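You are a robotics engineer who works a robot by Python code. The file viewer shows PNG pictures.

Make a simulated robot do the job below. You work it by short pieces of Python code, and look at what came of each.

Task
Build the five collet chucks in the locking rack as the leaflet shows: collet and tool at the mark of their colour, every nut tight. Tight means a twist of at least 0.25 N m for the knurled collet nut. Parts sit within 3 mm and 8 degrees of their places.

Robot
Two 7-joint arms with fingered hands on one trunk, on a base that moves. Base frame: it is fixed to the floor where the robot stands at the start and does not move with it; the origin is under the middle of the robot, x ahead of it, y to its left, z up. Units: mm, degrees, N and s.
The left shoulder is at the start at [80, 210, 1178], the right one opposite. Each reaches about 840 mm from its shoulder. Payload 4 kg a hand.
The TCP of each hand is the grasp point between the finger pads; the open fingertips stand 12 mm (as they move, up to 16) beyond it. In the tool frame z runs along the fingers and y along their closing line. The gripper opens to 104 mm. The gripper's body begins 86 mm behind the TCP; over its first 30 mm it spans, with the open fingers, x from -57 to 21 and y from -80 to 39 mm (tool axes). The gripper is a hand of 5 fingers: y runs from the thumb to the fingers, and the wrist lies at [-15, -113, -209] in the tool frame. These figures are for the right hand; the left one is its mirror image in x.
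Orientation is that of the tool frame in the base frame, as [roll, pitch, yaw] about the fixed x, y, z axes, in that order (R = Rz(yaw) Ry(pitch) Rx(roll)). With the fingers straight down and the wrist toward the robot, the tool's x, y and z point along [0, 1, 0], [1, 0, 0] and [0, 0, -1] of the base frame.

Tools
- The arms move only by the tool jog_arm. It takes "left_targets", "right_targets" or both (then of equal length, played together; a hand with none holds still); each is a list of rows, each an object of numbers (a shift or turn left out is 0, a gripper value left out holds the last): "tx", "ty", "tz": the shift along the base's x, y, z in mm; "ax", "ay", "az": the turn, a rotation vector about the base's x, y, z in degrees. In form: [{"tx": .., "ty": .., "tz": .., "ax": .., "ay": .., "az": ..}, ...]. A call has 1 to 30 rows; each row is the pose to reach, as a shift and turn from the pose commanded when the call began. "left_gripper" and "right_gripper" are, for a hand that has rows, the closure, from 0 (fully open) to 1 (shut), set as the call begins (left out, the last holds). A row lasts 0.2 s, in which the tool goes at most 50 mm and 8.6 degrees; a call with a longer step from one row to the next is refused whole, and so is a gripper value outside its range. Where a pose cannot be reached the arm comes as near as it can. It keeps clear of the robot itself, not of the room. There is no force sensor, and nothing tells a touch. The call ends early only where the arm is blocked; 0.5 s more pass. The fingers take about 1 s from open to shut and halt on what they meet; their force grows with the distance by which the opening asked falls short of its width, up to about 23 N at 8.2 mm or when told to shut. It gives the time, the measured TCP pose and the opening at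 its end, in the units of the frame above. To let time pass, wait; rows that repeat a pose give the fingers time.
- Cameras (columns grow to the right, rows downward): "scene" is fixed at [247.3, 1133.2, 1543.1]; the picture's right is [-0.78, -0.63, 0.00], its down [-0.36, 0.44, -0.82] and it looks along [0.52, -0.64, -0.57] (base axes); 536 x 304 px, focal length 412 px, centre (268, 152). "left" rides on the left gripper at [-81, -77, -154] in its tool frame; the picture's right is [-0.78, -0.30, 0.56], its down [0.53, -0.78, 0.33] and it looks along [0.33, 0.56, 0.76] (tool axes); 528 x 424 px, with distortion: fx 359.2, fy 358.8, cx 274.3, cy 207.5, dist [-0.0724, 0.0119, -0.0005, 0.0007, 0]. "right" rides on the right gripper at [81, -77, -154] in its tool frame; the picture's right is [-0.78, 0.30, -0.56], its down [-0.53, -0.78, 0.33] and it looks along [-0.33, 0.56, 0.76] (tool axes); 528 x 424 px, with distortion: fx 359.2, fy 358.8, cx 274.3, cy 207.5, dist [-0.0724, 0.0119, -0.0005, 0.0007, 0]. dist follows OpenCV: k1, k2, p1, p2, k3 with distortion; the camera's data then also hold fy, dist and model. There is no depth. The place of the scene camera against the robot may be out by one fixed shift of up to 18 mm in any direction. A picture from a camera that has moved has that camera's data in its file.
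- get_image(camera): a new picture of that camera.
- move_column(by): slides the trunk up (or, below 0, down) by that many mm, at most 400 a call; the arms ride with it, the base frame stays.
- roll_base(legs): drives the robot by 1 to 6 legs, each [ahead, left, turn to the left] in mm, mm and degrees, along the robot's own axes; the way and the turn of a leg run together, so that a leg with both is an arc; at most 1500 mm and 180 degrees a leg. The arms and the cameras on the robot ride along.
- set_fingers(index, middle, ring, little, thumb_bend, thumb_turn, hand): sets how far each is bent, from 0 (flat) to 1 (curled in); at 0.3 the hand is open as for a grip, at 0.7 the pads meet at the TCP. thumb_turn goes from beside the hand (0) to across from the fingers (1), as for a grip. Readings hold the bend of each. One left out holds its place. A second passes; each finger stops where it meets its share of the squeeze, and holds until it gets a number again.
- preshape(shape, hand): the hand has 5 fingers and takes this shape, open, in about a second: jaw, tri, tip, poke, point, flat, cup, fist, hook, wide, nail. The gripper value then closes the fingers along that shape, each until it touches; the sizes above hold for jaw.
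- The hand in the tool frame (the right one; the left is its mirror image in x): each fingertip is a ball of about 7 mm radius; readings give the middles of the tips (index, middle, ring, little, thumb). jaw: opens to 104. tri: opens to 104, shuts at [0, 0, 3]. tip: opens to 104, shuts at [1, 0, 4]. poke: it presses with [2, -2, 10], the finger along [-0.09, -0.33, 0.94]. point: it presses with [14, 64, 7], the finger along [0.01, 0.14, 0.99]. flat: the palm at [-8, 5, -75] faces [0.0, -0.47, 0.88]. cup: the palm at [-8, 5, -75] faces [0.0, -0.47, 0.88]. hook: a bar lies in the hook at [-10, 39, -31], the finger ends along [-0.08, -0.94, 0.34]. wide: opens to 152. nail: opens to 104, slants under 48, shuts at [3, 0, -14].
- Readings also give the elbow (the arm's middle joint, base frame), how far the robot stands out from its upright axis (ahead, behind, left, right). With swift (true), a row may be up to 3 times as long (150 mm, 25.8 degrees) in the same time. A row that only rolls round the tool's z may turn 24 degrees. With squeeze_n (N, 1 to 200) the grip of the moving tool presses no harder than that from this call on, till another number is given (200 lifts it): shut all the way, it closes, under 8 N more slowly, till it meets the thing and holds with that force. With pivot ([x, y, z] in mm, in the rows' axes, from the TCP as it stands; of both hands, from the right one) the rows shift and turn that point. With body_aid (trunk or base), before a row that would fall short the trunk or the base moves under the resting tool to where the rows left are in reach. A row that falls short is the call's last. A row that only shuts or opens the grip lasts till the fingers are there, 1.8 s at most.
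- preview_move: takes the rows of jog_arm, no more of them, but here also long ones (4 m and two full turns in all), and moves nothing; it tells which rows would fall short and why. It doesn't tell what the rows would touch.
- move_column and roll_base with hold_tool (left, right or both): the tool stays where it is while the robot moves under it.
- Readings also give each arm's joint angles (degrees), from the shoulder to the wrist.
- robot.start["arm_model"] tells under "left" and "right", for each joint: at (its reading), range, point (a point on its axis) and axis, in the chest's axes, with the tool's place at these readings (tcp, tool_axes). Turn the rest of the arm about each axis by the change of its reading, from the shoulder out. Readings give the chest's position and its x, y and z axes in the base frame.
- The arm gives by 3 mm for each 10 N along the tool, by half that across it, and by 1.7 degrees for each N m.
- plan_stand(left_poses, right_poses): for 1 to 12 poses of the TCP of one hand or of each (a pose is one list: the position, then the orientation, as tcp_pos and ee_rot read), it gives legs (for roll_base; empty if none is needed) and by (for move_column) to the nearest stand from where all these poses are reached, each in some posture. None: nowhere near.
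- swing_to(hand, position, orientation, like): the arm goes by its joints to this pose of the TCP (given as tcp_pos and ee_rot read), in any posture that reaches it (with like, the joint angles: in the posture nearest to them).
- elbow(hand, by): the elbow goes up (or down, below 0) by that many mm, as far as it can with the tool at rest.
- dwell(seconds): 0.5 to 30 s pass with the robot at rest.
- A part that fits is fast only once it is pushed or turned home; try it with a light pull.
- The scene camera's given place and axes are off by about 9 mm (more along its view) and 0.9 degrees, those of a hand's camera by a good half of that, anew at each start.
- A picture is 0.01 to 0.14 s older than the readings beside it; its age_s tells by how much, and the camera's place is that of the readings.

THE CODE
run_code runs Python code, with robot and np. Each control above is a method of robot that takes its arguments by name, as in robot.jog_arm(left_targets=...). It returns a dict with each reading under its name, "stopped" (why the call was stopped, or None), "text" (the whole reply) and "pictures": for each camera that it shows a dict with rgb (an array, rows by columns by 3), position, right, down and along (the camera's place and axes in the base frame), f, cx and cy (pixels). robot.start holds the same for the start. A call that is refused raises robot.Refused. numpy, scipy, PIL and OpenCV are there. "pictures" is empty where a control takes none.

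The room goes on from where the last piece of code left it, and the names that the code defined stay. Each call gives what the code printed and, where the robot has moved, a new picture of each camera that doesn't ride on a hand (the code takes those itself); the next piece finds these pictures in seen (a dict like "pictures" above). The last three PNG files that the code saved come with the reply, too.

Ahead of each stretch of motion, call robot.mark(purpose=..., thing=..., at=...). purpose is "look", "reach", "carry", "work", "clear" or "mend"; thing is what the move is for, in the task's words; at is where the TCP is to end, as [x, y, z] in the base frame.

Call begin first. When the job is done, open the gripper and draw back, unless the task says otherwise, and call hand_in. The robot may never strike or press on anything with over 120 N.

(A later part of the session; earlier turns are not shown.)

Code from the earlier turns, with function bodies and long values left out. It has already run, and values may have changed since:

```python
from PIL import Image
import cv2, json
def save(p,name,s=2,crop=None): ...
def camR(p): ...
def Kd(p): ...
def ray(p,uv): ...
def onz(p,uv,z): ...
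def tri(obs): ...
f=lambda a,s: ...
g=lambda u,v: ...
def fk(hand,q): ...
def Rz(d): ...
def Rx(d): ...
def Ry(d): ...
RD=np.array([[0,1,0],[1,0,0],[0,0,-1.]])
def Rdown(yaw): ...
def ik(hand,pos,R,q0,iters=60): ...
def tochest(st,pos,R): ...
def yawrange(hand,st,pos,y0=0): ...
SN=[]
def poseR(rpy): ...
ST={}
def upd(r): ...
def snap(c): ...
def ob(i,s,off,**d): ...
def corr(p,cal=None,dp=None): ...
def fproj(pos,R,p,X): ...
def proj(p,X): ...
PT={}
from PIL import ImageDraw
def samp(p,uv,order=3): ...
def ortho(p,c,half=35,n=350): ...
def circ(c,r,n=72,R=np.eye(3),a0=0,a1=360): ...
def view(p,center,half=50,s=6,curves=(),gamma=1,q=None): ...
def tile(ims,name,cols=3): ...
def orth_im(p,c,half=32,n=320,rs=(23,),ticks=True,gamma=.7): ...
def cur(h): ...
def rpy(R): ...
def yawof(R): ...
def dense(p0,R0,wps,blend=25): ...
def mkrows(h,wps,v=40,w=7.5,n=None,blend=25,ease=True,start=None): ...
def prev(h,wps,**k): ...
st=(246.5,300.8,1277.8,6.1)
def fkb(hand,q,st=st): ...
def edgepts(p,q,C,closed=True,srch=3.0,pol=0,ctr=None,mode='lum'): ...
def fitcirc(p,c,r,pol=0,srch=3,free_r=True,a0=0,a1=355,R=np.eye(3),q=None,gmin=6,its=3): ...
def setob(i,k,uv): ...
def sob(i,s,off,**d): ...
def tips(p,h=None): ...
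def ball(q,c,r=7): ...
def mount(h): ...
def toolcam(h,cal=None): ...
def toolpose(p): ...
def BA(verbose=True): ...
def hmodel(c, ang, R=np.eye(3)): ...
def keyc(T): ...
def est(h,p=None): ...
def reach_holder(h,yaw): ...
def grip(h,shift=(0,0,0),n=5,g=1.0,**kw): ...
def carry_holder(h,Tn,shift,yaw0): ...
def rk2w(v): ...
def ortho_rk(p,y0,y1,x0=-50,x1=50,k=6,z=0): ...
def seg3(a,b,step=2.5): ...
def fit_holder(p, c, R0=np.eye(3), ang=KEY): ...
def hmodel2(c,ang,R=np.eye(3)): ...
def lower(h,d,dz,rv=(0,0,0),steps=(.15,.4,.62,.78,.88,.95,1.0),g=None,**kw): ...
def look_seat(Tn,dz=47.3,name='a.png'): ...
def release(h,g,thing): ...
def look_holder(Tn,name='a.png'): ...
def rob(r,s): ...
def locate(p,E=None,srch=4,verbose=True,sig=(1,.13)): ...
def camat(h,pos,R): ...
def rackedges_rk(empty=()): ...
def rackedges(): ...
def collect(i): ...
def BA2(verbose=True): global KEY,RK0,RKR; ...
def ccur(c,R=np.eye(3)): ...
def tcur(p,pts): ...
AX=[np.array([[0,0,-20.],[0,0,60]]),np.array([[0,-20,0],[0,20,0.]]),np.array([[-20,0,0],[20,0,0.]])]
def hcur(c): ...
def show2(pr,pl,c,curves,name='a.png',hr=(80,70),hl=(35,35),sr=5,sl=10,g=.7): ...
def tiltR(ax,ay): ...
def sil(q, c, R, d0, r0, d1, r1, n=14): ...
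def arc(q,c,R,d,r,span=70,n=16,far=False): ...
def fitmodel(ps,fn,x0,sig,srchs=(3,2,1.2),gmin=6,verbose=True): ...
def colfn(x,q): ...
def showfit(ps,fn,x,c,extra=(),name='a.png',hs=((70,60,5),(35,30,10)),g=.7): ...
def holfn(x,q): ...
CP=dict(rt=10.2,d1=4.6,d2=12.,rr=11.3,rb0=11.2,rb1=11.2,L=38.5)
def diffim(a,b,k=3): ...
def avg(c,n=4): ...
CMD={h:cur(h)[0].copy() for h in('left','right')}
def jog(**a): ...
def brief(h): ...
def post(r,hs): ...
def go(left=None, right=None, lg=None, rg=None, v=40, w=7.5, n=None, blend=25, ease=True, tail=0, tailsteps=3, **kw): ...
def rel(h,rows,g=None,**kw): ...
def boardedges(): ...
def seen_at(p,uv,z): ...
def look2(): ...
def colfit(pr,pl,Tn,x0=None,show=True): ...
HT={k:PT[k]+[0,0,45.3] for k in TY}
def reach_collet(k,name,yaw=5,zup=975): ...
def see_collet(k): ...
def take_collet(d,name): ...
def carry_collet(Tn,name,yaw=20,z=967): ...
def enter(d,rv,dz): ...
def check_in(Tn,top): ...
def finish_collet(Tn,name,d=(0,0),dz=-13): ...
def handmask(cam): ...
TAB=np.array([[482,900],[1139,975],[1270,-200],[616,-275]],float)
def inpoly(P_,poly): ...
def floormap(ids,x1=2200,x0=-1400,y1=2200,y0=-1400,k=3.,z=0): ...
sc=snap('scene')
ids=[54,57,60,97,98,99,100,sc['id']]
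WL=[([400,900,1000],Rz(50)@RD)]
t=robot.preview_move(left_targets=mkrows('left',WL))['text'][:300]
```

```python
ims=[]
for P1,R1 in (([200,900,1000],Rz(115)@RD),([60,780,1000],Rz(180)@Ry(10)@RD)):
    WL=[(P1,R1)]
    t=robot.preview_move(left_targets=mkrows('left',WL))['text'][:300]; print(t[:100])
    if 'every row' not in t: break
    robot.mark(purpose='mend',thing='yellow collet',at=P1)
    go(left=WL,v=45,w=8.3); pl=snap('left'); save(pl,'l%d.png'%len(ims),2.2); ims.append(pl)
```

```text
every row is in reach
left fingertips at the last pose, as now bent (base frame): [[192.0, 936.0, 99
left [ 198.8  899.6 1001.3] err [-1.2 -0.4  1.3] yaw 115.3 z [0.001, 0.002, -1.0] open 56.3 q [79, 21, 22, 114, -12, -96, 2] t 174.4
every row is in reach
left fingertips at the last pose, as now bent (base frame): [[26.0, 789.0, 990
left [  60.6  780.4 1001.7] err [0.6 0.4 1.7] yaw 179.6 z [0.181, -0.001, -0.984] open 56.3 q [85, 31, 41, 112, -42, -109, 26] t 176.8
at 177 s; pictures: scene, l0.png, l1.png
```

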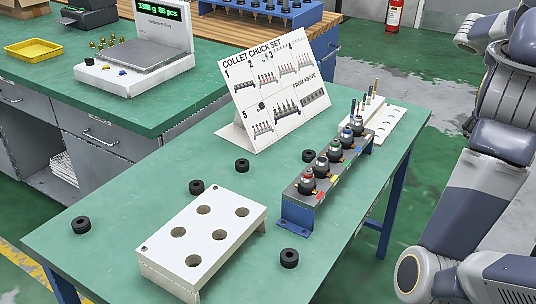

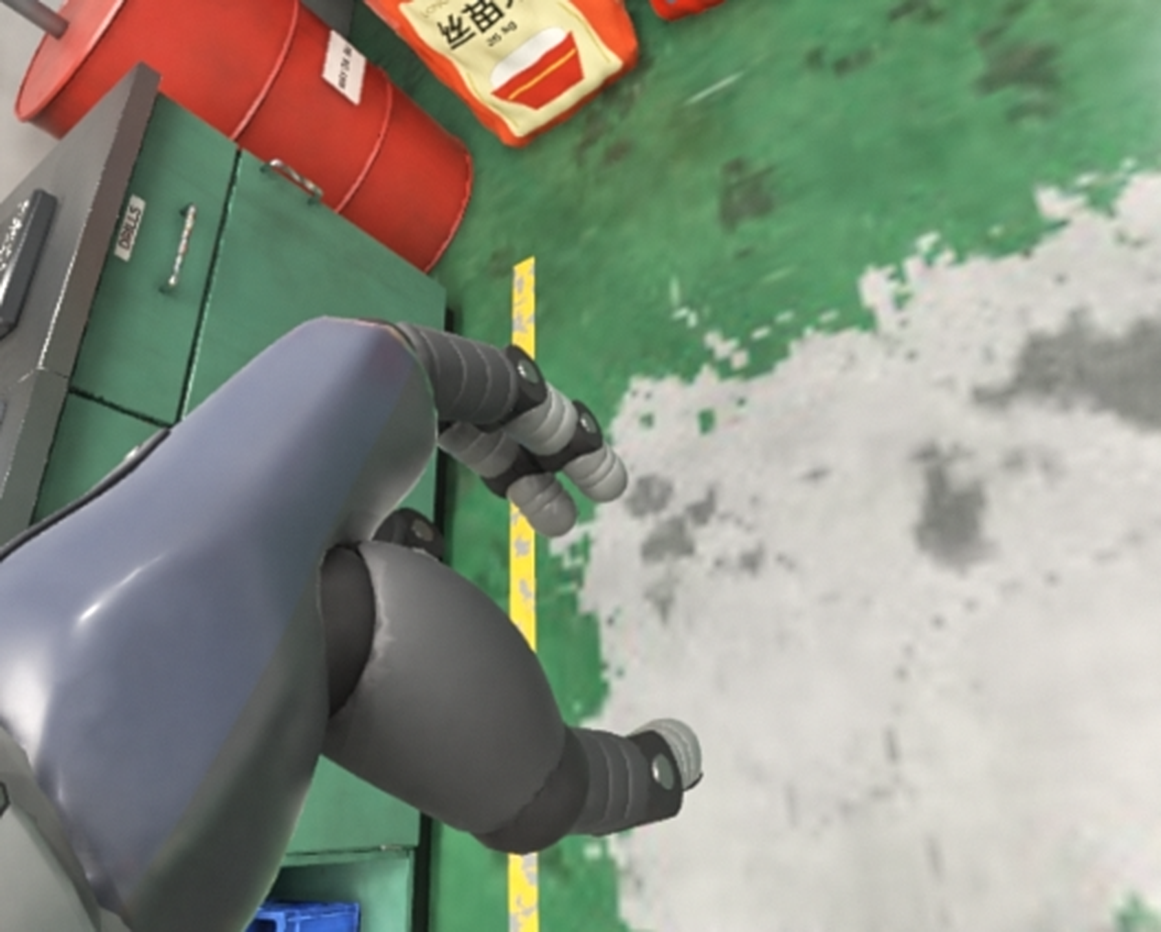

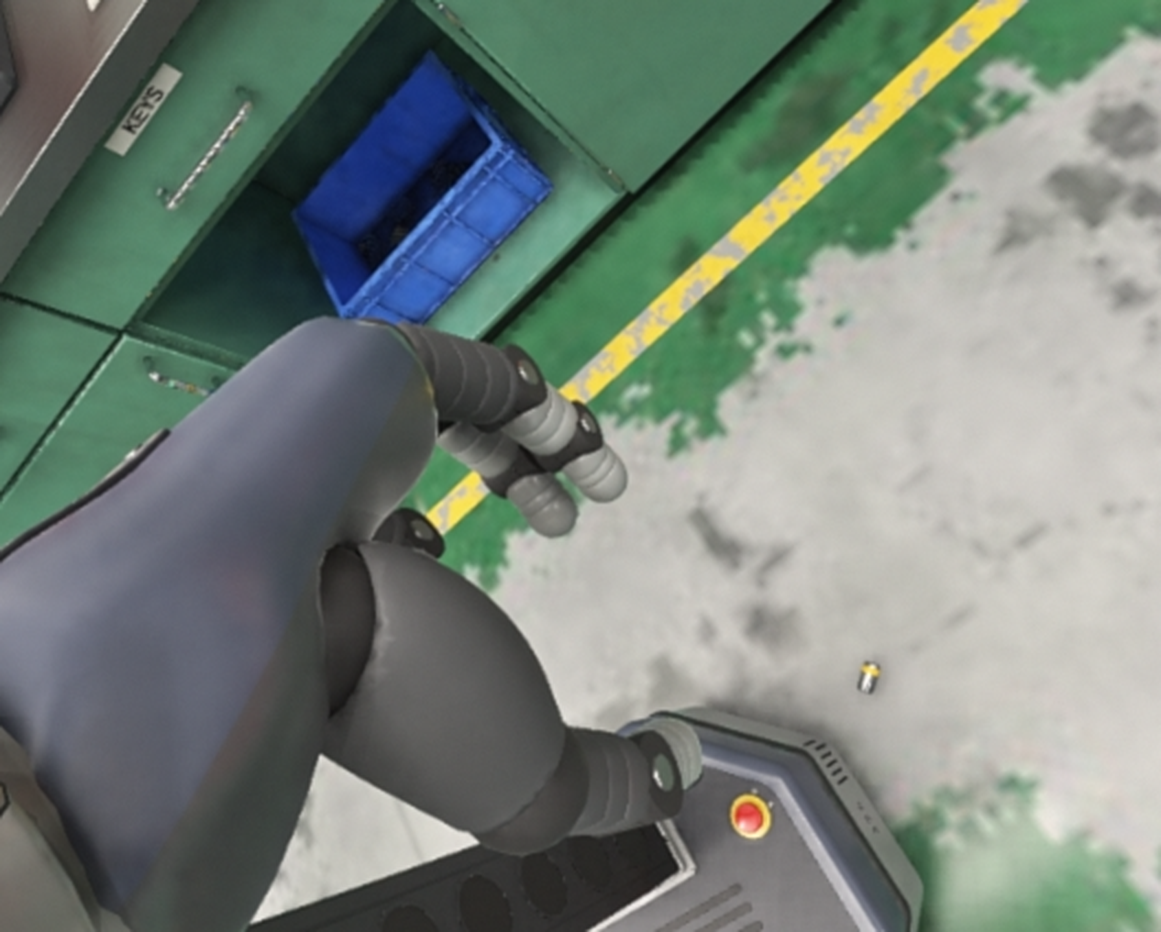

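```python
q=corr(pl); FC=onz(q,(869/2.2,678/2.2),11); print(FC,onz(q,(872/2.2,664/2.2),11),onz(q,(866/2.2,692/2.2),11))
print('cabinet',onz(q,(632/2.2,195/2.2),0),onz(q,(835/2.2,2/2.2),0),onz(corr(ims[0]),(455/2.2,312/2.2),0))
for uv in [(700,712),(820,735),(920,890)]: print('base',onz(q,(uv[0]/2.2,uv[1]/2.2),200),onz(q,(uv[0]/2.2,uv[1]/2.2),100))
print(ST['robot x, y, heading'],ST['trunk travel left (down, up)'])
for yaw in (0,45,90,-45):
  for pit in (0,20):
    R=Rz(yaw)@Ry(pit)@RD
    r=robot.plan_stand(left_poses=[list(FC+[0,0,4])+rpy(R),list(FC+[0,0,150])+rpy(R)]); print(yaw,pit,r['text'])
tile([view(pl,FC,20,12)],'a.png')
```

```text
[ 62.26 620.35  11.  ] [ 47.67 633.76  11.  ] [ 76.84 606.96  11.  ]
cabinet [-865.86  685.04    0.  ] [-914.06 1155.94    0.  ] [-990.32 1883.32    0.  ]
base [ 13.07 448.33 200.  ] [  3.4  405.72 100.  ]
base [101.29 574.99 200.  ] [100.71 545.42 100.  ]
base [291.6  593.52 200.  ] [310.62 565.86 100.  ]
[241.2, 298.8, 6.0] [-653.0, 187.0]
0 0 legs: [[-300.0, 0.0, 0.0]]
by: -600.0
0 20 legs: [[-75.0, 0.0, 0.0]]
by: -600.0
45 0 legs: [[-75.0, 0.0, 0.0], [0.0, 0.0, 30.0]]
by: -600.0
45 20 legs: [[-75.0, 0.0, 0.0]]
by: -600.0
90 0 legs: [[-75.0, -75.0, 0.0], [0.0, 0.0, 15.0]]
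by: -600.0
90 20 legs: [[-75.0, 0.0, 0.0]]
by: -600.0
-45 0 legs: [[-375.0, 150.0, 0.0]]
by: -600.0
-45 20 legs: [[-75.0, 0.0, 0.0]]
by: -600.0
at 177 s; pictures: scene, a.png
```

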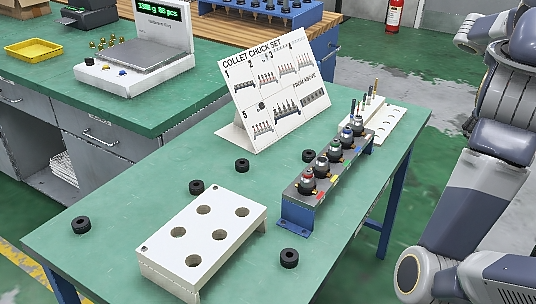

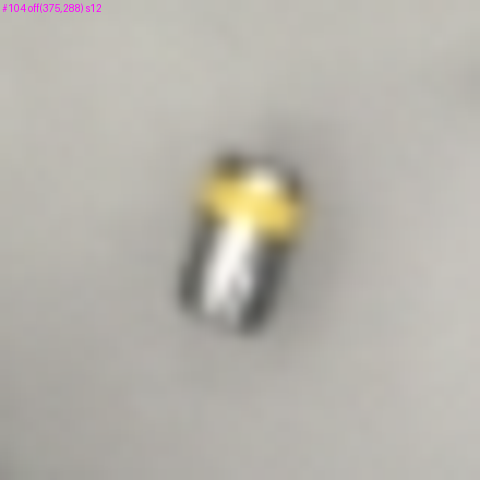

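```python
def Rlean(yaw,lean): # lean>0: the wrist goes to the left of the heading
    return Rz(yaw)@Rx(-lean)@RD
R=Rlean(47,35); print(R[:,2])
for stn in [(-54,238,650,6),(-54,238,700,6),(-120,230,650,6),(-120,230,700,6)]:
    for z in (14,150):
        qq,ok=ik('left',*tochest(stn,[56,626,z],R),[60,20,10,70,0,-60,-20],200); print(stn,z,ok,qq.round(),fkb('left',qq,stn)[2][[3,5]].round().tolist())
for yaw in (-20,-40,-55,-70):
    qq,ok=ik('left',*tochest(st,[678,395,960],Rlean(yaw,-55)),[-40,20,30,100,-20,-70,0],200); print(yaw,ok,qq.round(),fkb('left',qq,st)[2][[3,5]].round().tolist())
```

```text
[ 0.42 -0.39 -0.82]
(-54, 238, 650, 6) 14 True [ 78.  -2.  37.  52.  47. -79. -84.] [[11.0, 425.0, 351.0], [-118.0, 633.0, 177.0]]
(-54, 238, 650, 6) 150 True [ 76. -15.  31.  89.  55. -91. -60.] [[-2.0, 361.0, 365.0], [-118.0, 633.0, 313.0]]
(-54, 238, 700, 6) 14 True [ 89.   8.  42.  32.  34. -74. -97.] [[13.0, 482.0, 401.0], [-118.0, 633.0, 177.0]]
(-54, 238, 700, 6) 150 True [ 75. -12.  32.  77.  54. -86. -68.] [[-0.0, 374.0, 410.0], [-118.0, 633.0, 313.0]]
(-120, 230, 650, 6) 14 True [ 69.  -6.  25.  56.  59. -67. -74.] [[-69.0, 395.0, 354.0], [-118.0, 633.0, 177.0]]
(-120, 230, 650, 6) 150 True [ 69. -18.  21.  92.  57. -78. -50.] [[-86.0, 340.0, 370.0], [-118.0, 633.0, 313.0]]
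(-120, 230, 700, 6) 14 True [ 75.   3.  29.  36.  54. -63. -87.] [[-55.0, 442.0, 400.0], [-118.0, 633.0, 177.0]]
(-120, 230, 700, 6) 150 True [ 68. -15.  22.  80.  58. -73. -58.] [[-83.0, 353.0, 415.0], [-118.0, 633.0, 313.0]]
-20 True [-62.  11.  10.  97. -61. -84.  -1.] [[322.0, 481.0, 980.0], [516.0, 281.0, 1092.0]]
-40 True [-60.  -1.  10. 109. -48. -67. -14.] [[284.0, 535.0, 979.0], [486.0, 343.0, 1092.0]]
-55 True [-55.  -9.  13. 116. -31. -53. -31.] [[255.0, 564.0, 985.0], [479.0, 395.0, 1092.0]]
-70 True [-52. -14.  21. 119.  -1. -43. -61.] [[235.0, 576.0, 991.0], [486.0, 446.0, 1092.0]]
at 177 s; pictures: none, as the robot has not moved
```

```python
def sync(r):
    upd(r)
    for h in('left','right'): CMD[h]=cur(h)[0].copy()
    if r['stopped']: print('STOPPED',r['stopped'])
    return r
def stn():
    c=ST['chest position']; return (c[0],c[1],c[2],ST['robot x, y, heading'][2])
robot.mark(purpose='mend',thing='yellow collet',at=[-310,650,1000])
sync(robot.roll_base(legs=[[-380,-90,0]])); print(ST['robot x, y, heading']); brief('left');brief('right')
s_=stn(); tp=np.array(s_[:3])+Rz(6)@np.array([380,-400,-230.]); R=Rdown(20)
qq,ok=ik('right',*tochest(s_,tp,R),[50,20,-30,110,10,-95,-10],100); print(tp,qq,ok)
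try:
    sync(robot.swing_to(hand='right',position=tp.tolist(),orientation=rpy(R),like=qq.tolist())); brief('right')
except robot.Refused as e: print(e)
WL=[([-50,680,900],Rlean(100,15)),([56,626,790],Rlean(47,35))]
print(robot.preview_move(left_targets=mkrows('left',WL))['text'][:300])
```

```text
[-124.6, 170.3, 6.2]
left [-309.   650.8 1001.7] err [0. 0. 0.] yaw 179.8 z [0.177, -0.001, -0.984] open 56.3 q [85, 31, 41, 111, -42, -109, 26] t 179.7
right [  67.8 -360.3  781.6] err [0. 0. 0.] yaw 29.7 z [0.003, 0.002, -1.0] open 40.5 q [60, 64, 116, 63, -62, -92, -162] t 179.7
[ 292.73 -189.99 1048.  ] [  64.05   31.21  -17.07  111.81   44.95 -113.    -32.68] True
right [ 291.8 -190.  1048.8] err [0. 0. 0.] yaw 19.7 z [-0.002, -0.001, -1.0] open 40.5 q [87, 39, -46, 112, 59, -101, -23] t 185.6
every row is in reach
left fingertips at the last pose, as now bent (base frame): [[88.0, 646.0, 792.0], [76.0, 655.0, 782.0], [13.0, 656.0, 821.0], [2.0, 664.0, 820.0], [32.0, 598.0, 788.0]]
at 186 s; pictures: scene
```

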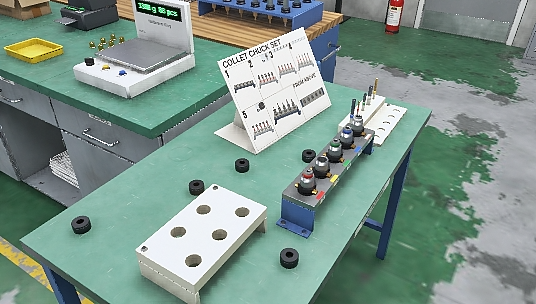

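```python
robot.mark(purpose='mend',thing='yellow collet',at=[56,626,170])
go(left=WL,v=45,w=8.3)
upd(robot.preshape(shape='tip',hand='left')); print(ST['left_fingertips'])
sync(robot.move_column(by=-400)); pa=snap('left')
sync(robot.move_column(by=-220)); brief('left'); print(ST['chest position'],ST['trunk travel left (down, up)'],ST['left_elbow'])
pb=snap('left')
tile([view(pa,FC,(130,105),2),view(pb,FC,(130,105),2)],'a.png'); save(pb,'left.png')
```

```text
left [ 54.8 625.  789.9] err [-1.2 -1.  -0.1] yaw 46.9 z [0.418, -0.391, -0.82] open 56.3 q [44, -8, 45, 86, 55, -81, -45] t 189.6
[[-1.3, 55.5, 3.1], [8.5, -1.5, -45.0], [25.3, -6.4, -54.8], [37.7, -8.4, -62.4], [0.2, -58.8, 1.7]]
left [ 54.3 625.5 169.3] err [0. 0. 0.] yaw 46.9 z [0.418, -0.391, -0.82] open 97.9 q [44, -8, 45, 86, 55, -81, -46] t 199.2
[-124.3, 169.0, 659.5] [-33.0, 807.0] [-91.1, 336.5, 362.3]
at 199 s; pictures: scene, a.png, left.png
```

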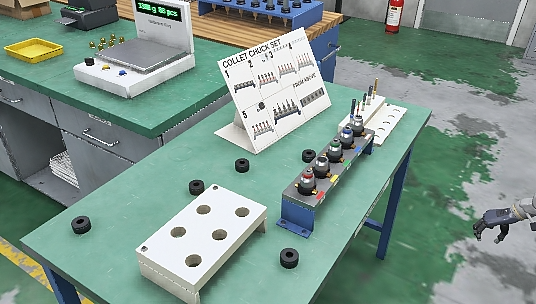

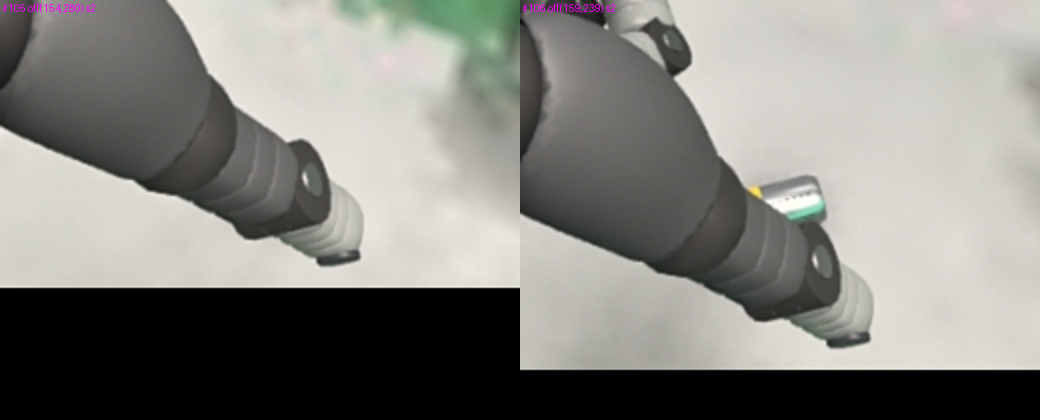

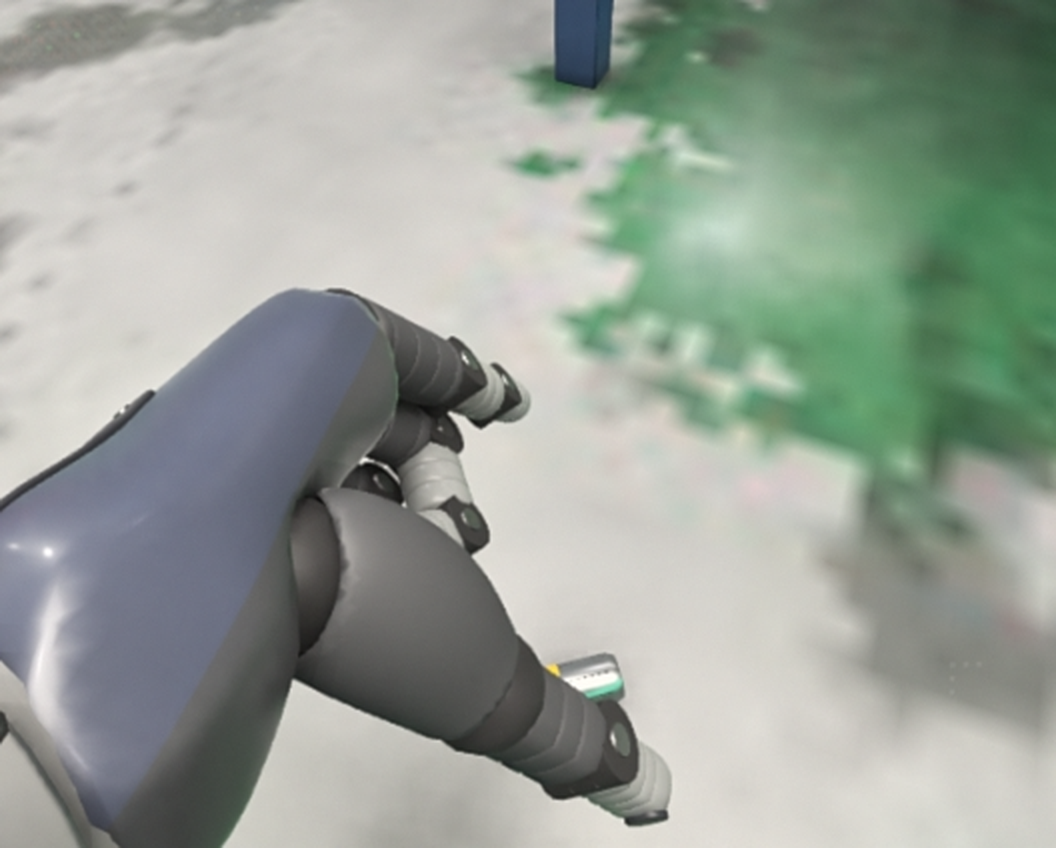

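```python
go(left=[([56,626,70],Rlean(47,35))],lg=.45,v=35,tail=15)
pc=snap('left'); print(toolpose(pc)[0],ST['left_fingertips'])
def lying(x):  # x: top centre xy, heading of the axis (bottom -> top)
    a=np.array([np.cos(np.radians(x[2])),np.sin(np.radians(x[2])),0]); u=np.array([0,0,1.]); R=np.c_[np.cross(u,a),u,a]
    return np.array([x[0],x[1],11.4]),R
def colfn2(c,R,q,ends=('top','bot')):
    out=[arc(q,c,R,CP['d1'],CP['rr'],60),arc(q,c,R,CP['d2'],CP['rr'],60),arc(q,c,R,CP['L'],CP['rb1']-.5,70)]+sil(q,c,R,14,CP['rb0'],CP['L']-2,CP['rb1'])
    return out+[circ(c,CP['rt'],24,R)]
fn=lambda x,q:colfn2(*lying(x),q)
x0=np.array([48,633.5,137.])
tile([view(pc,FC,(70,55),6,fn(x0,corr(pc))+tcur(pc,AX))],'a.png')
```

```text
left [ 56.5 625.4  54.4] err [ 0.5 -0.6 -0.6] yaw 46.9 z [0.417, -0.391, -0.82] open 57.4 q [48, 2, 50, 57, 50, -72, -68] t 201.5
[ 57.46 626.39  54.48] [[-0.5, 35.7, 3.4], [9.0, -3.4, -47.1], [25.3, -6.4, -54.8], [37.7, -8.4, -62.4], [0.3, -36.8, 2.9]]
at 202 s; pictures: scene, a.png
```

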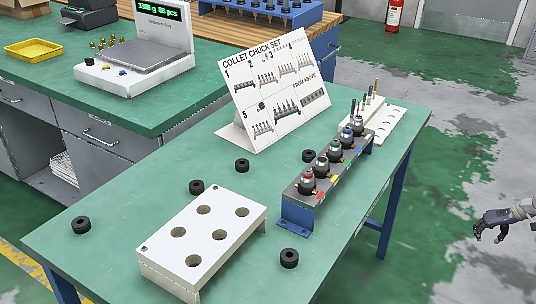

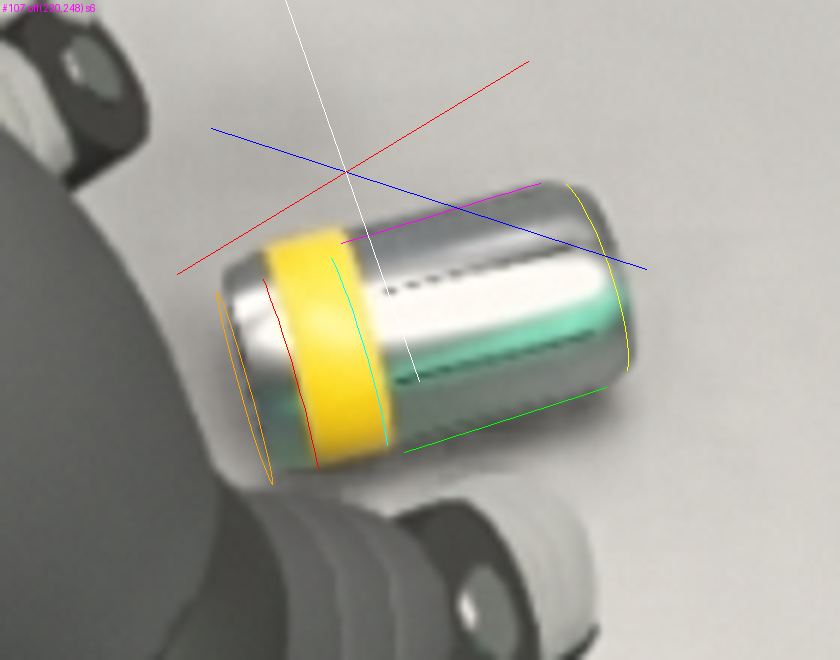

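```python
x=fitmodel([pc],fn,x0+[.8,.8,0],[2,2,4],(3,2,1.2))
c,Rc=lying(x); G=c-Rc[:,2]*9.0; Rg=Rlean(x[2]-90,35); t=G-Rg@np.array([-.2,.3,3.2]); print(G,t)
e=(toolpose(pc)[0]+cur('left')[0])/2-CMD['left']; print(e)
robot.mark(purpose='mend',thing='yellow collet',at=t.tolist())
go(left=[(t-e*[1,1,0]+[0,0,14],Rg)],v=15,tail=13.5)
pc=snap('left'); print(toolpose(pc)[0],t)
tile([view(pc,FC,(80,70),5,fn(x,corr(pc))+tcur(pc,[np.array([[0,-30,3.2],[0,30,3.2]]),np.array([[0,0,3.2]])]))],'a.png')
```

```text
fit [ 49.94 634.65 133.57] inl [(48, 100)]
[ 56.14 628.13  11.4 ] [ 54.55 629.37  13.91]
[ 0.98 -0.1  -0.56]
left [ 54.9 630.8  14.5] err [1.34 1.32 0.09] yaw 43.8 z [0.399, -0.415, -0.818] open 57.4 q [61, 12, 54, 40, 37, -73, -81] t 202.8
[ 54.03 629.53  15.5 ] [ 54.55 629.37  13.91]
at 203 s; pictures: scene, a.png
```

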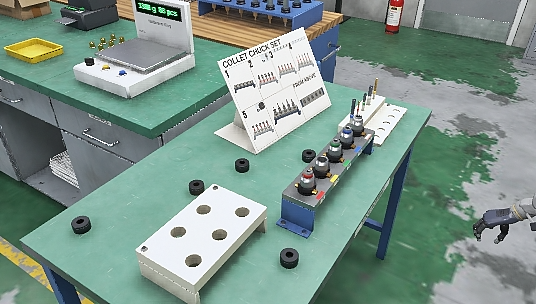

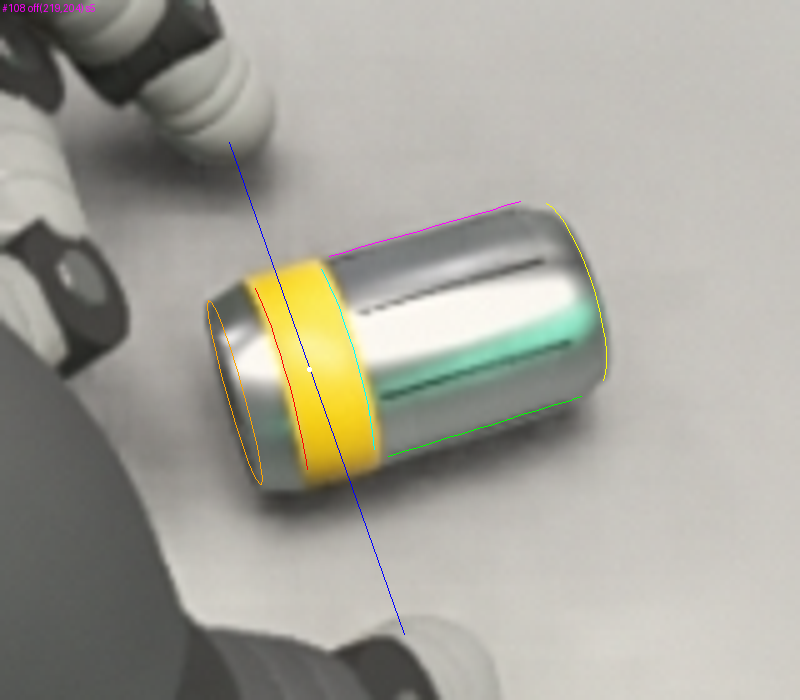

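```python
rel('left',[(0.3,-.5,-1.3)],g=.68)
rel('left',[(0,0,0)],g=.87,squeeze_n=7); print(ST['left_fingertips'])
pd=snap('left')
assert 17<ST['left_opening']<26
rel('left',[(0,0,4),(0,0,12),(0,0,22),(0,0,30)]); print(ST['left_fingertips'])
pe=snap('left')
tile([view(p,(299,274),(70,60),5,tcur(p,[np.array([[0,-30,3.2],[0,30,3.2]])])) for p in(pd,pe)],'a.png')
```

```text
left [ 53.2 628.1  13.5] err [-0.66 -0.88  0.39] yaw 43.7 z [0.397, -0.416, -0.818] open 36.7 q [61, 12, 53, 40, 37, -72, -82] t 203.5
left [ 53.1 627.9  13.4] err [-0.76 -1.08  0.29] yaw 43.7 z [0.397, -0.416, -0.818] open 21.5 q [61, 12, 53, 40, 37, -72, -82] t 204.8
[[-0.4, 16.2, 2.6], [9.5, -3.1, -53.9], [25.0, -6.5, -61.0], [36.0, -7.3, -67.0], [0.0, -17.2, 2.4]]
left [ 53.8 628.7  42.9] err [-0.06 -0.28 -0.21] yaw 43.7 z [0.397, -0.416, -0.818] open 20.9 q [53, 7, 52, 51, 43, -75, -74] t 206.2
[[-0.3, 16.8, 2.9], [9.5, -1.7, -58.8], [25.1, -4.5, -66.6], [36.6, -6.0, -69.7], [0.0, -17.2, 2.4]]
at 206 s; pictures: scene, a.png
```

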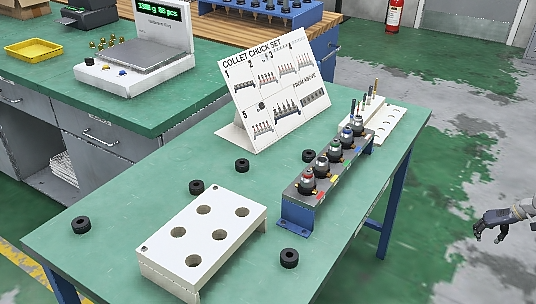

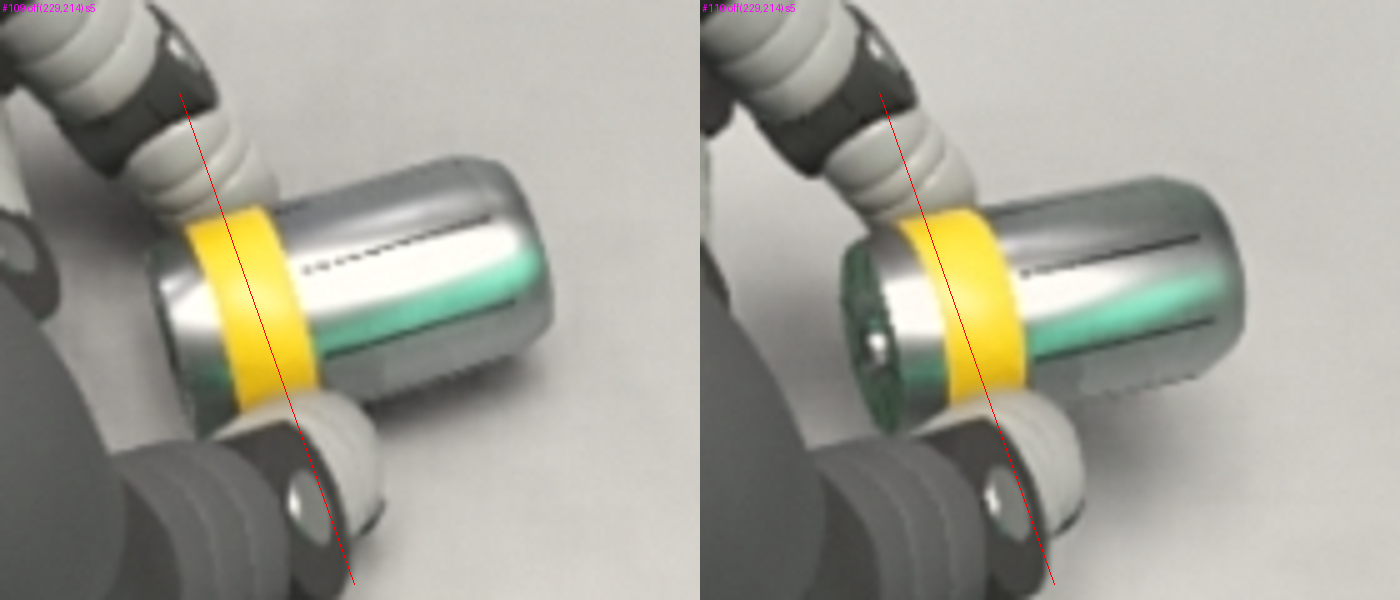

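```python
robot.mark(purpose='mend',thing='yellow collet',at=[160,600,1010])
WL=[([60,628,150],None),([170,600,390],Rlean(10,10))]
t=robot.preview_move(left_targets=mkrows('left',WL,v=25,w=5))['text'][:200]; print(t); assert 'every' in t
go(left=WL,v=25,w=5); pa=snap('left'); assert ST['left_opening']>17
sync(robot.move_column(by=400)); sync(robot.move_column(by=220)); brief('left'); print(ST['left_fingertips'],ST['chest position'])
pb=snap('left')
def inhand(x):  # angle of the axis from the tool's -z toward +x, out-of-plane angle, pinch point offset
    R=Ry(180-x[0])@Rx(x[1]); G=np.array([x[2],x[3],3.]); return G+R[:,2]*9,R
def fnh(p):
    tp,tR=toolpose(p)
    def fn(x,q):
        c,R=inhand(x); return colfn2(tp+tR@c,tR@R,q)
    return fn
tile([view(p,(299,274),(70,60),5,fnh(p)([a,0,0,0],corr(p))) for p,a in((pe,42),(pa,42),(pb,42))],'a.png')
```

```text
every row is in reach
left fingertips at the last pose, as now bent (base frame): [[187.0, 603.0, 388.0], [166.0, 619.0, 447.0], [161.0, 635.0, 451.0], [156.0, 647.0, 453.0], [154.0, 597.0, 388.0]]
left [172.  600.3 390.6] err [2.  0.3 0.6] yaw 10.1 z [0.03, -0.171, -0.985] open 21.0 q [46, 19, 14, 117, 35, -115, -32] t 209.9
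left [ 171.2  599.5 1010. ] err [0. 0. 0.] yaw 10.1 z [0.031, -0.174, -0.984] open 20.8 q [48, 19, 13, 117, 35, -116, -31] t 218.5
[[-0.2, 16.2, 4.2], [9.5, -1.7, -58.8], [25.1, -4.5, -66.6], [36.6, -6.0, -69.7], [0.2, -15.9, 2.3]] [-122.6, 169.5, 1275.8]
at 218 s; pictures: scene
```

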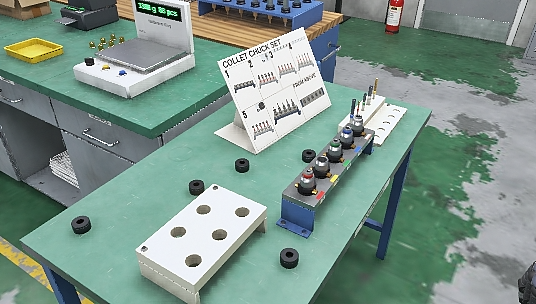

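```python
tile([view(p,(299,274),(60,55),4,fnh(p)([a,0,0,0],corr(p))) for p,a in((pe,42),(pa,42),(pb,42))],'c.png')
```

```text
at 218 s; pictures: c.png
```

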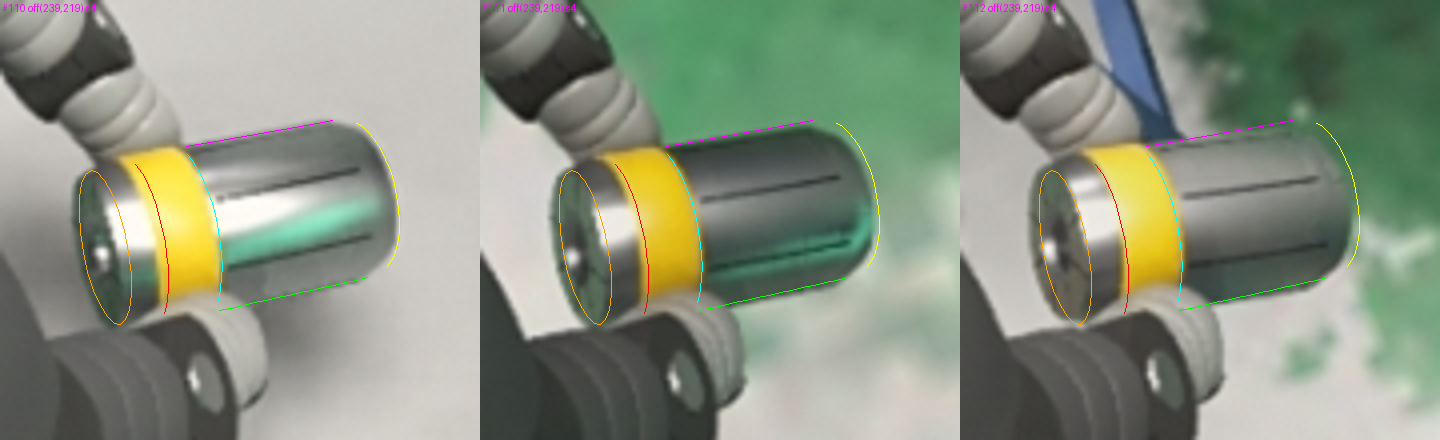

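```python
robot.mark(purpose='mend',thing='yellow collet',at=[540,728,1010])
sync(robot.roll_base(legs=[[380,90,0]])); print(ST['robot x, y, heading']); brief('left');brief('right'); st=stn()
tcR=toolcam('right')
RRv=Rz(80)@Ry(-22)@RD; Cv=np.array([640,110,1110.]); PRv=Cv-RRv@np.array(tcR['position'])
print(PRv,proj(camat('right',PRv,RRv),[HT['T2'],HT['T2']+[0,0,50],PT['T5'],PT['T1']]))
RLp=Rlean(-40,-42); tl=HT['T2']+[0,0,50]
WL=[([600,560,1030],Rlean(-15,-15)),(tl+[0,0,15],RLp)]
WR=[(PRv,RRv)]
print(robot.preview_move(left_targets=mkrows('left',WL))['text'][:400]);print(robot.preview_move(right_targets=mkrows('right',WR))['text'][:400])
print(camat('left',tl,RLp)['position'])
```

```text
[254.8, 297.1, 5.9]
left [ 552.4  729.3 1009.7] err [0. 0. 0.] yaw 10.0 z [0.031, -0.174, -0.984] open 20.8 q [48, 19, 13, 117, 35, -116, -31] t 221.6
right [ 673.9  -61.4 1046.5] err [0. 0. 0.] yaw 19.8 z [-0.002, -0.001, -1.0] open 40.5 q [87, 40, -46, 112, 59, -101, -22] t 221.6
[736.46 214.02 999.38] [[156.73 125.72]
 [185.25  82.37]
 [ 96.26 442.67]
 [142.18 114.37]]
every row is in reach
left fingertips at the last pose, as now bent (base frame): [[690.0, 386.0, 993.0], [654.0, 371.0, 1046.0], [657.0, 377.0, 1062.0], [659.0, 384.0, 1073.0], [665.0, 406.0, 994.0]]
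every row is in reach
right fingertips at the last pose, as now bent (base frame): [[731.0, 242.0, 1008.0], [749.0, 239.0, 1008.0], [755.0, 182.0, 1050.0], [765.0, 177.0, 1054.0], [730.0, 188.0, 987.0]]
[ 512.28  316.49 1042.94]
at 222 s; pictures: scene
```

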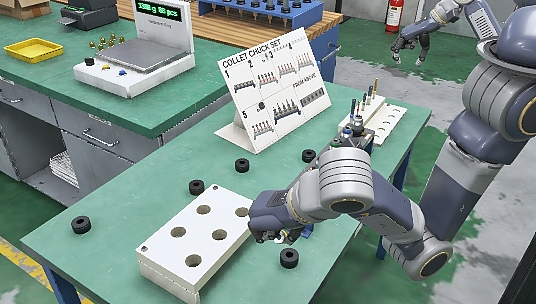

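```python
G=HT['T2']+[0,0,29.5+16]; t=G-RLp@np.array([0,0,3.])
robot.mark(purpose='mend',thing='yellow collet',at=t.tolist())
go(left=[([610,560,1025],Rlean(-15,-15)),(t+[0,0,22],RLp)],v=32,w=5.5,tail=22,tailsteps=4)
pl=snap('left'); ps=snap('scene'); locate(pl); print(toolpose(pl)[0],t)
def colfn3(x,q): return colfn2(x[:3],tiltR(*x[3:5]),q)
tp,tR=toolpose(pl); c,R=inhand([42,0,0,0]); c=tp+tR@(c+R[:,2]*.8)
x=fitmodel([pl],colfn3,np.r_[c,0,0],[1,1,1,2,2],(3,2,1.2)); b=x[:3]-tiltR(*x[3:5])[:,2]*38.5; print(b-HT['T2'])
showfit([pl,ps],colfn3,x,HT['T2']+[0,0,22],extra=[circ(HT['T2'],13.3)],hs=((80,70,5),(20,22,16)),name='c.png')
```

```text
left [675.4 393.4 979. ] err [-1.17 -0.21  0.99] yaw -40.3 z [0.434, 0.507, -0.744] open 19.5 q [-6, 3, -38, 118, -31, -77, -21] t 226.3
locate 113 [-0.69  0.14 -0.49 -0.01 -0.05  0.03] inl 111 of 135
[674.64 392.28 977.27] [676.57 393.61 978.01]
fit [675.47 393.2  985.06   0.94   0.33] inl [(53, 100)]
[-2.61 -1.32 16.29]
at 226 s; pictures: scene, c.png
```

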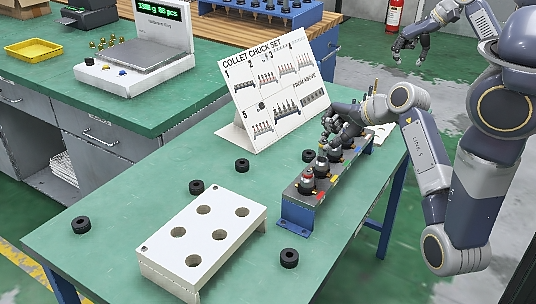

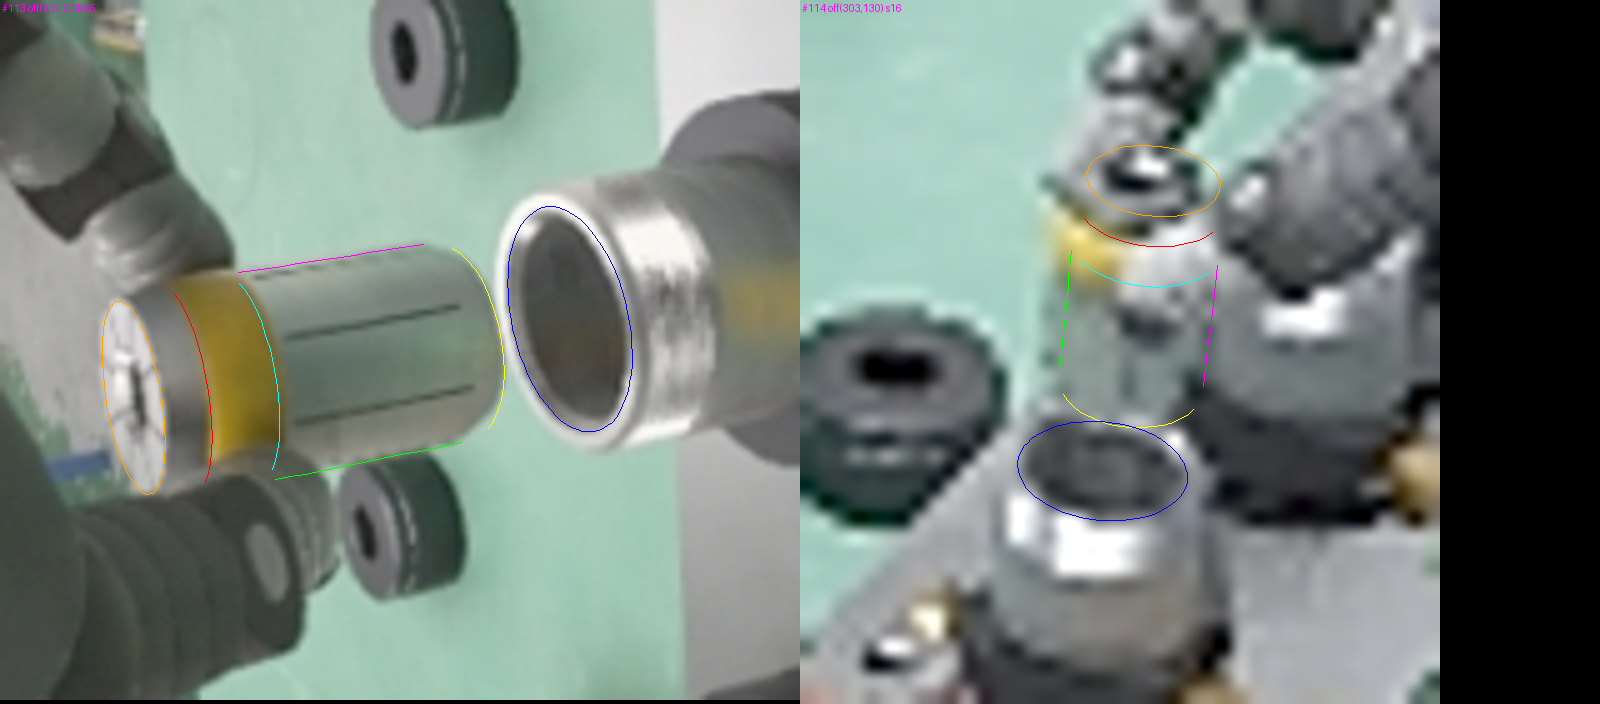

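```python
lower('left',(1.0,.5),-12,(-.7,-.3,0),steps=(.3,.7,1))
pl=snap('left'); ps=snap('scene'); locate(pl); print(toolpose(pl)[0])
tp,tR=toolpose(pl); c,R=inhand([42,0,0,0]); c=tp+tR@(c+R[:,2]*.8)
x=fitmodel([pl],colfn3,np.r_[c,0,0],[1,1,1,2,2],(3,2,1.2)); b=x[:3]-tiltR(*x[3:5])[:,2]*38.5; print(b-HT['T2'])
showfit([pl,ps],colfn3,x,HT['T2']+[0,0,16],extra=[circ(HT['T2'],13.3)],hs=((70,55,5),(17,17,16)),name='a.png')
```

```text
left [676.6 394.  967.1] err [-0.97 -0.11  1.09] yaw -40.3 z [0.435, 0.504, -0.747] open 19.5 q [-5, 1, -38, 117, -31, -73, -21] t 227.2
locate 115 [ 1.53  1.19 -0.68  0.09  0.24 -0.06] inl 107 of 122
[677.44 393.84 965.49]
fit [677.91 394.65 973.46   0.64   0.39] inl [(55, 100)]
[-0.21 -0.07  4.68]
at 227 s; pictures: scene, a.png
```

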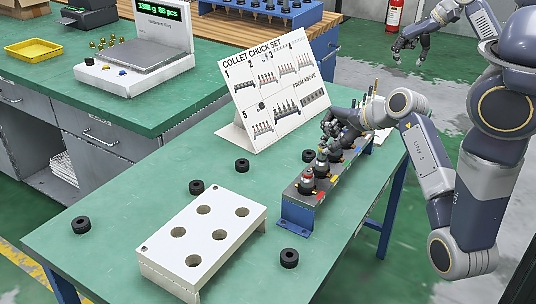

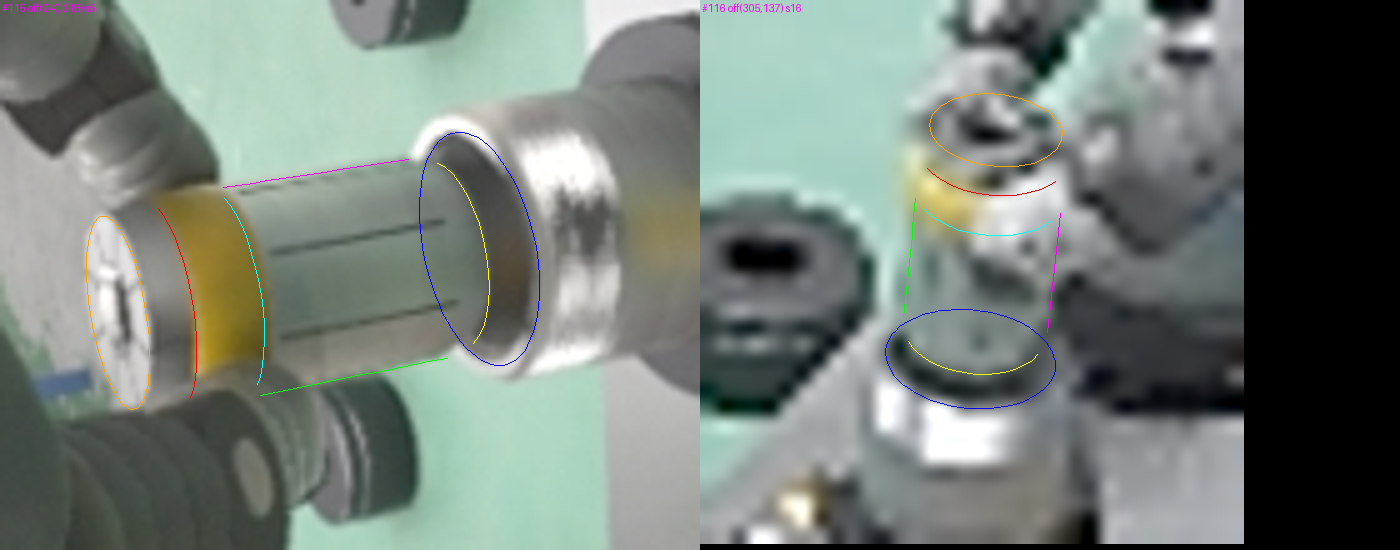

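```python
rel('left',[(0,0,-3),(0,0,-6),(0,0,-9.5),(0,0,-13)])
p1=snap('left')
x1=fitmodel([p1],lambda x,q:colfn3(x,q)[:2]+colfn3(x,q)[-1:],np.r_[toolpose(p1)[0]+x[:3]-tp,x[3:5]],[1,1,1,2,2],(3,2,1.2))
mv=x1[:3]-toolpose(p1)[0]-(x[:3]-tp); print('moved in hand',mv)
if np.linalg.norm(mv)<1.5 and ST['left_opening']>17:
    rel('left',[(0,0,-4),(0,0,-8),(0,0,-11)])
    release('left',.6,'yellow collet')
p2=snap('left'); locate(p2)
tile([view(p,HT['T2']+[0,0,10],(70,55),4,[circ(HT['T2'],13.3),circ(HT['T2']+[0,0,12],10.2)],.8) for p in(p1,p2)],'c.png')
```

```text
left [675.5 392.6 954.6] err [-2.07 -1.51  1.59] yaw -40.3 z [0.435, 0.504, -0.747] open 19.5 q [-5, -1, -37, 116, -32, -70, -20] t 228.5
fit [675.28 395.31 961.19  -2.23   5.97] inl [(22, 56)]
moved in hand [-0.68  0.19 -0.23]
left [676.1 393.4 942. ] err [-1.47 -0.71 -0.01] yaw -40.3 z [0.435, 0.504, -0.747] open 19.5 q [-5, -2, -37, 114, -33, -68, -19] t 229.3
left [676.6 393.4 942.4] err [-0.97 -0.71  0.39] yaw -40.4 z [0.436, 0.503, -0.747] open 42.0 q [-5, -2, -37, 114, -33, -68, -19] t 230.8
locate 118 [1.45 0.47 0.31 0.   0.17 0.04] inl 94 of 102
at 231 s; pictures: scene, c.png
```

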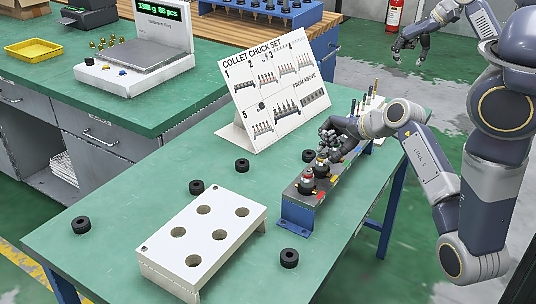

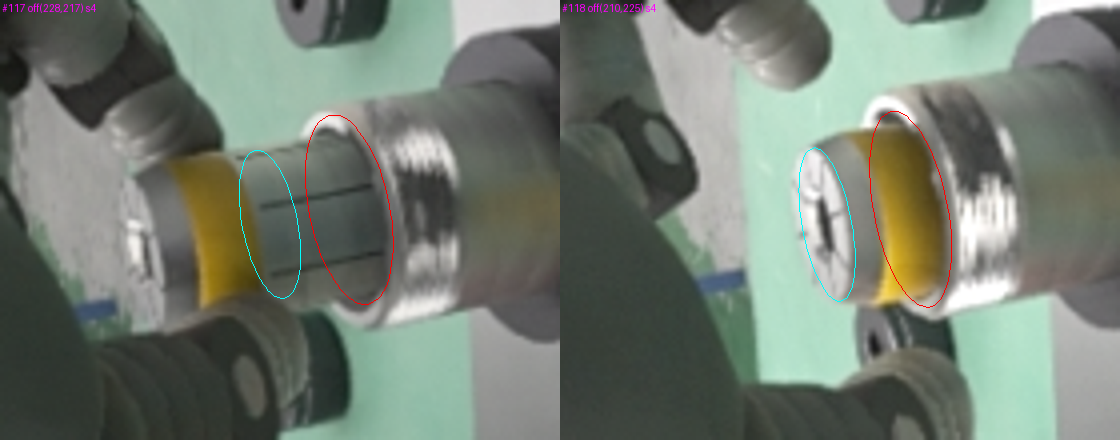

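```python
print([(i,SN[i]['cam']) for i in (62,74,81,90,98)])
TN=dict(R='T1',Y='T2',G='T3',B='T4',W='T5')
ims=[]
for i,ks in((62,'BR'),(74,'RG'),(81,'GW'),(90,'WY')):
    for k in ks:
        b,u=PT['b'+k],PT['u'+k]; ims.append(view(SN[i],(b+u)/2,(65,65),3,[np.array([b,u]),circ(b,5),circ(u,5)],.8))
tile(ims,'a.png',4)
for k in TN: print(k,PT['b'+k],PT['u'+k])
```

```text
[(62, 'right'), (74, 'right'), (81, 'right'), (90, 'right'), (98, 'right')]
R [791.72 -10.62 832.05] [790.99 -10.52 892.6 ]
Y [ 810.25 -166.35  832.07] [ 808.76 -164.81  916.1 ]
G [798.29 -62.57 832.07] [796.54 -61.97 898.23]
B [786.    40.88 832.04] [784.4   41.21 920.69]
W [ 804.08 -114.77  832.07] [ 802.97 -113.01  904.88]
at 231 s; pictures: a.png
```

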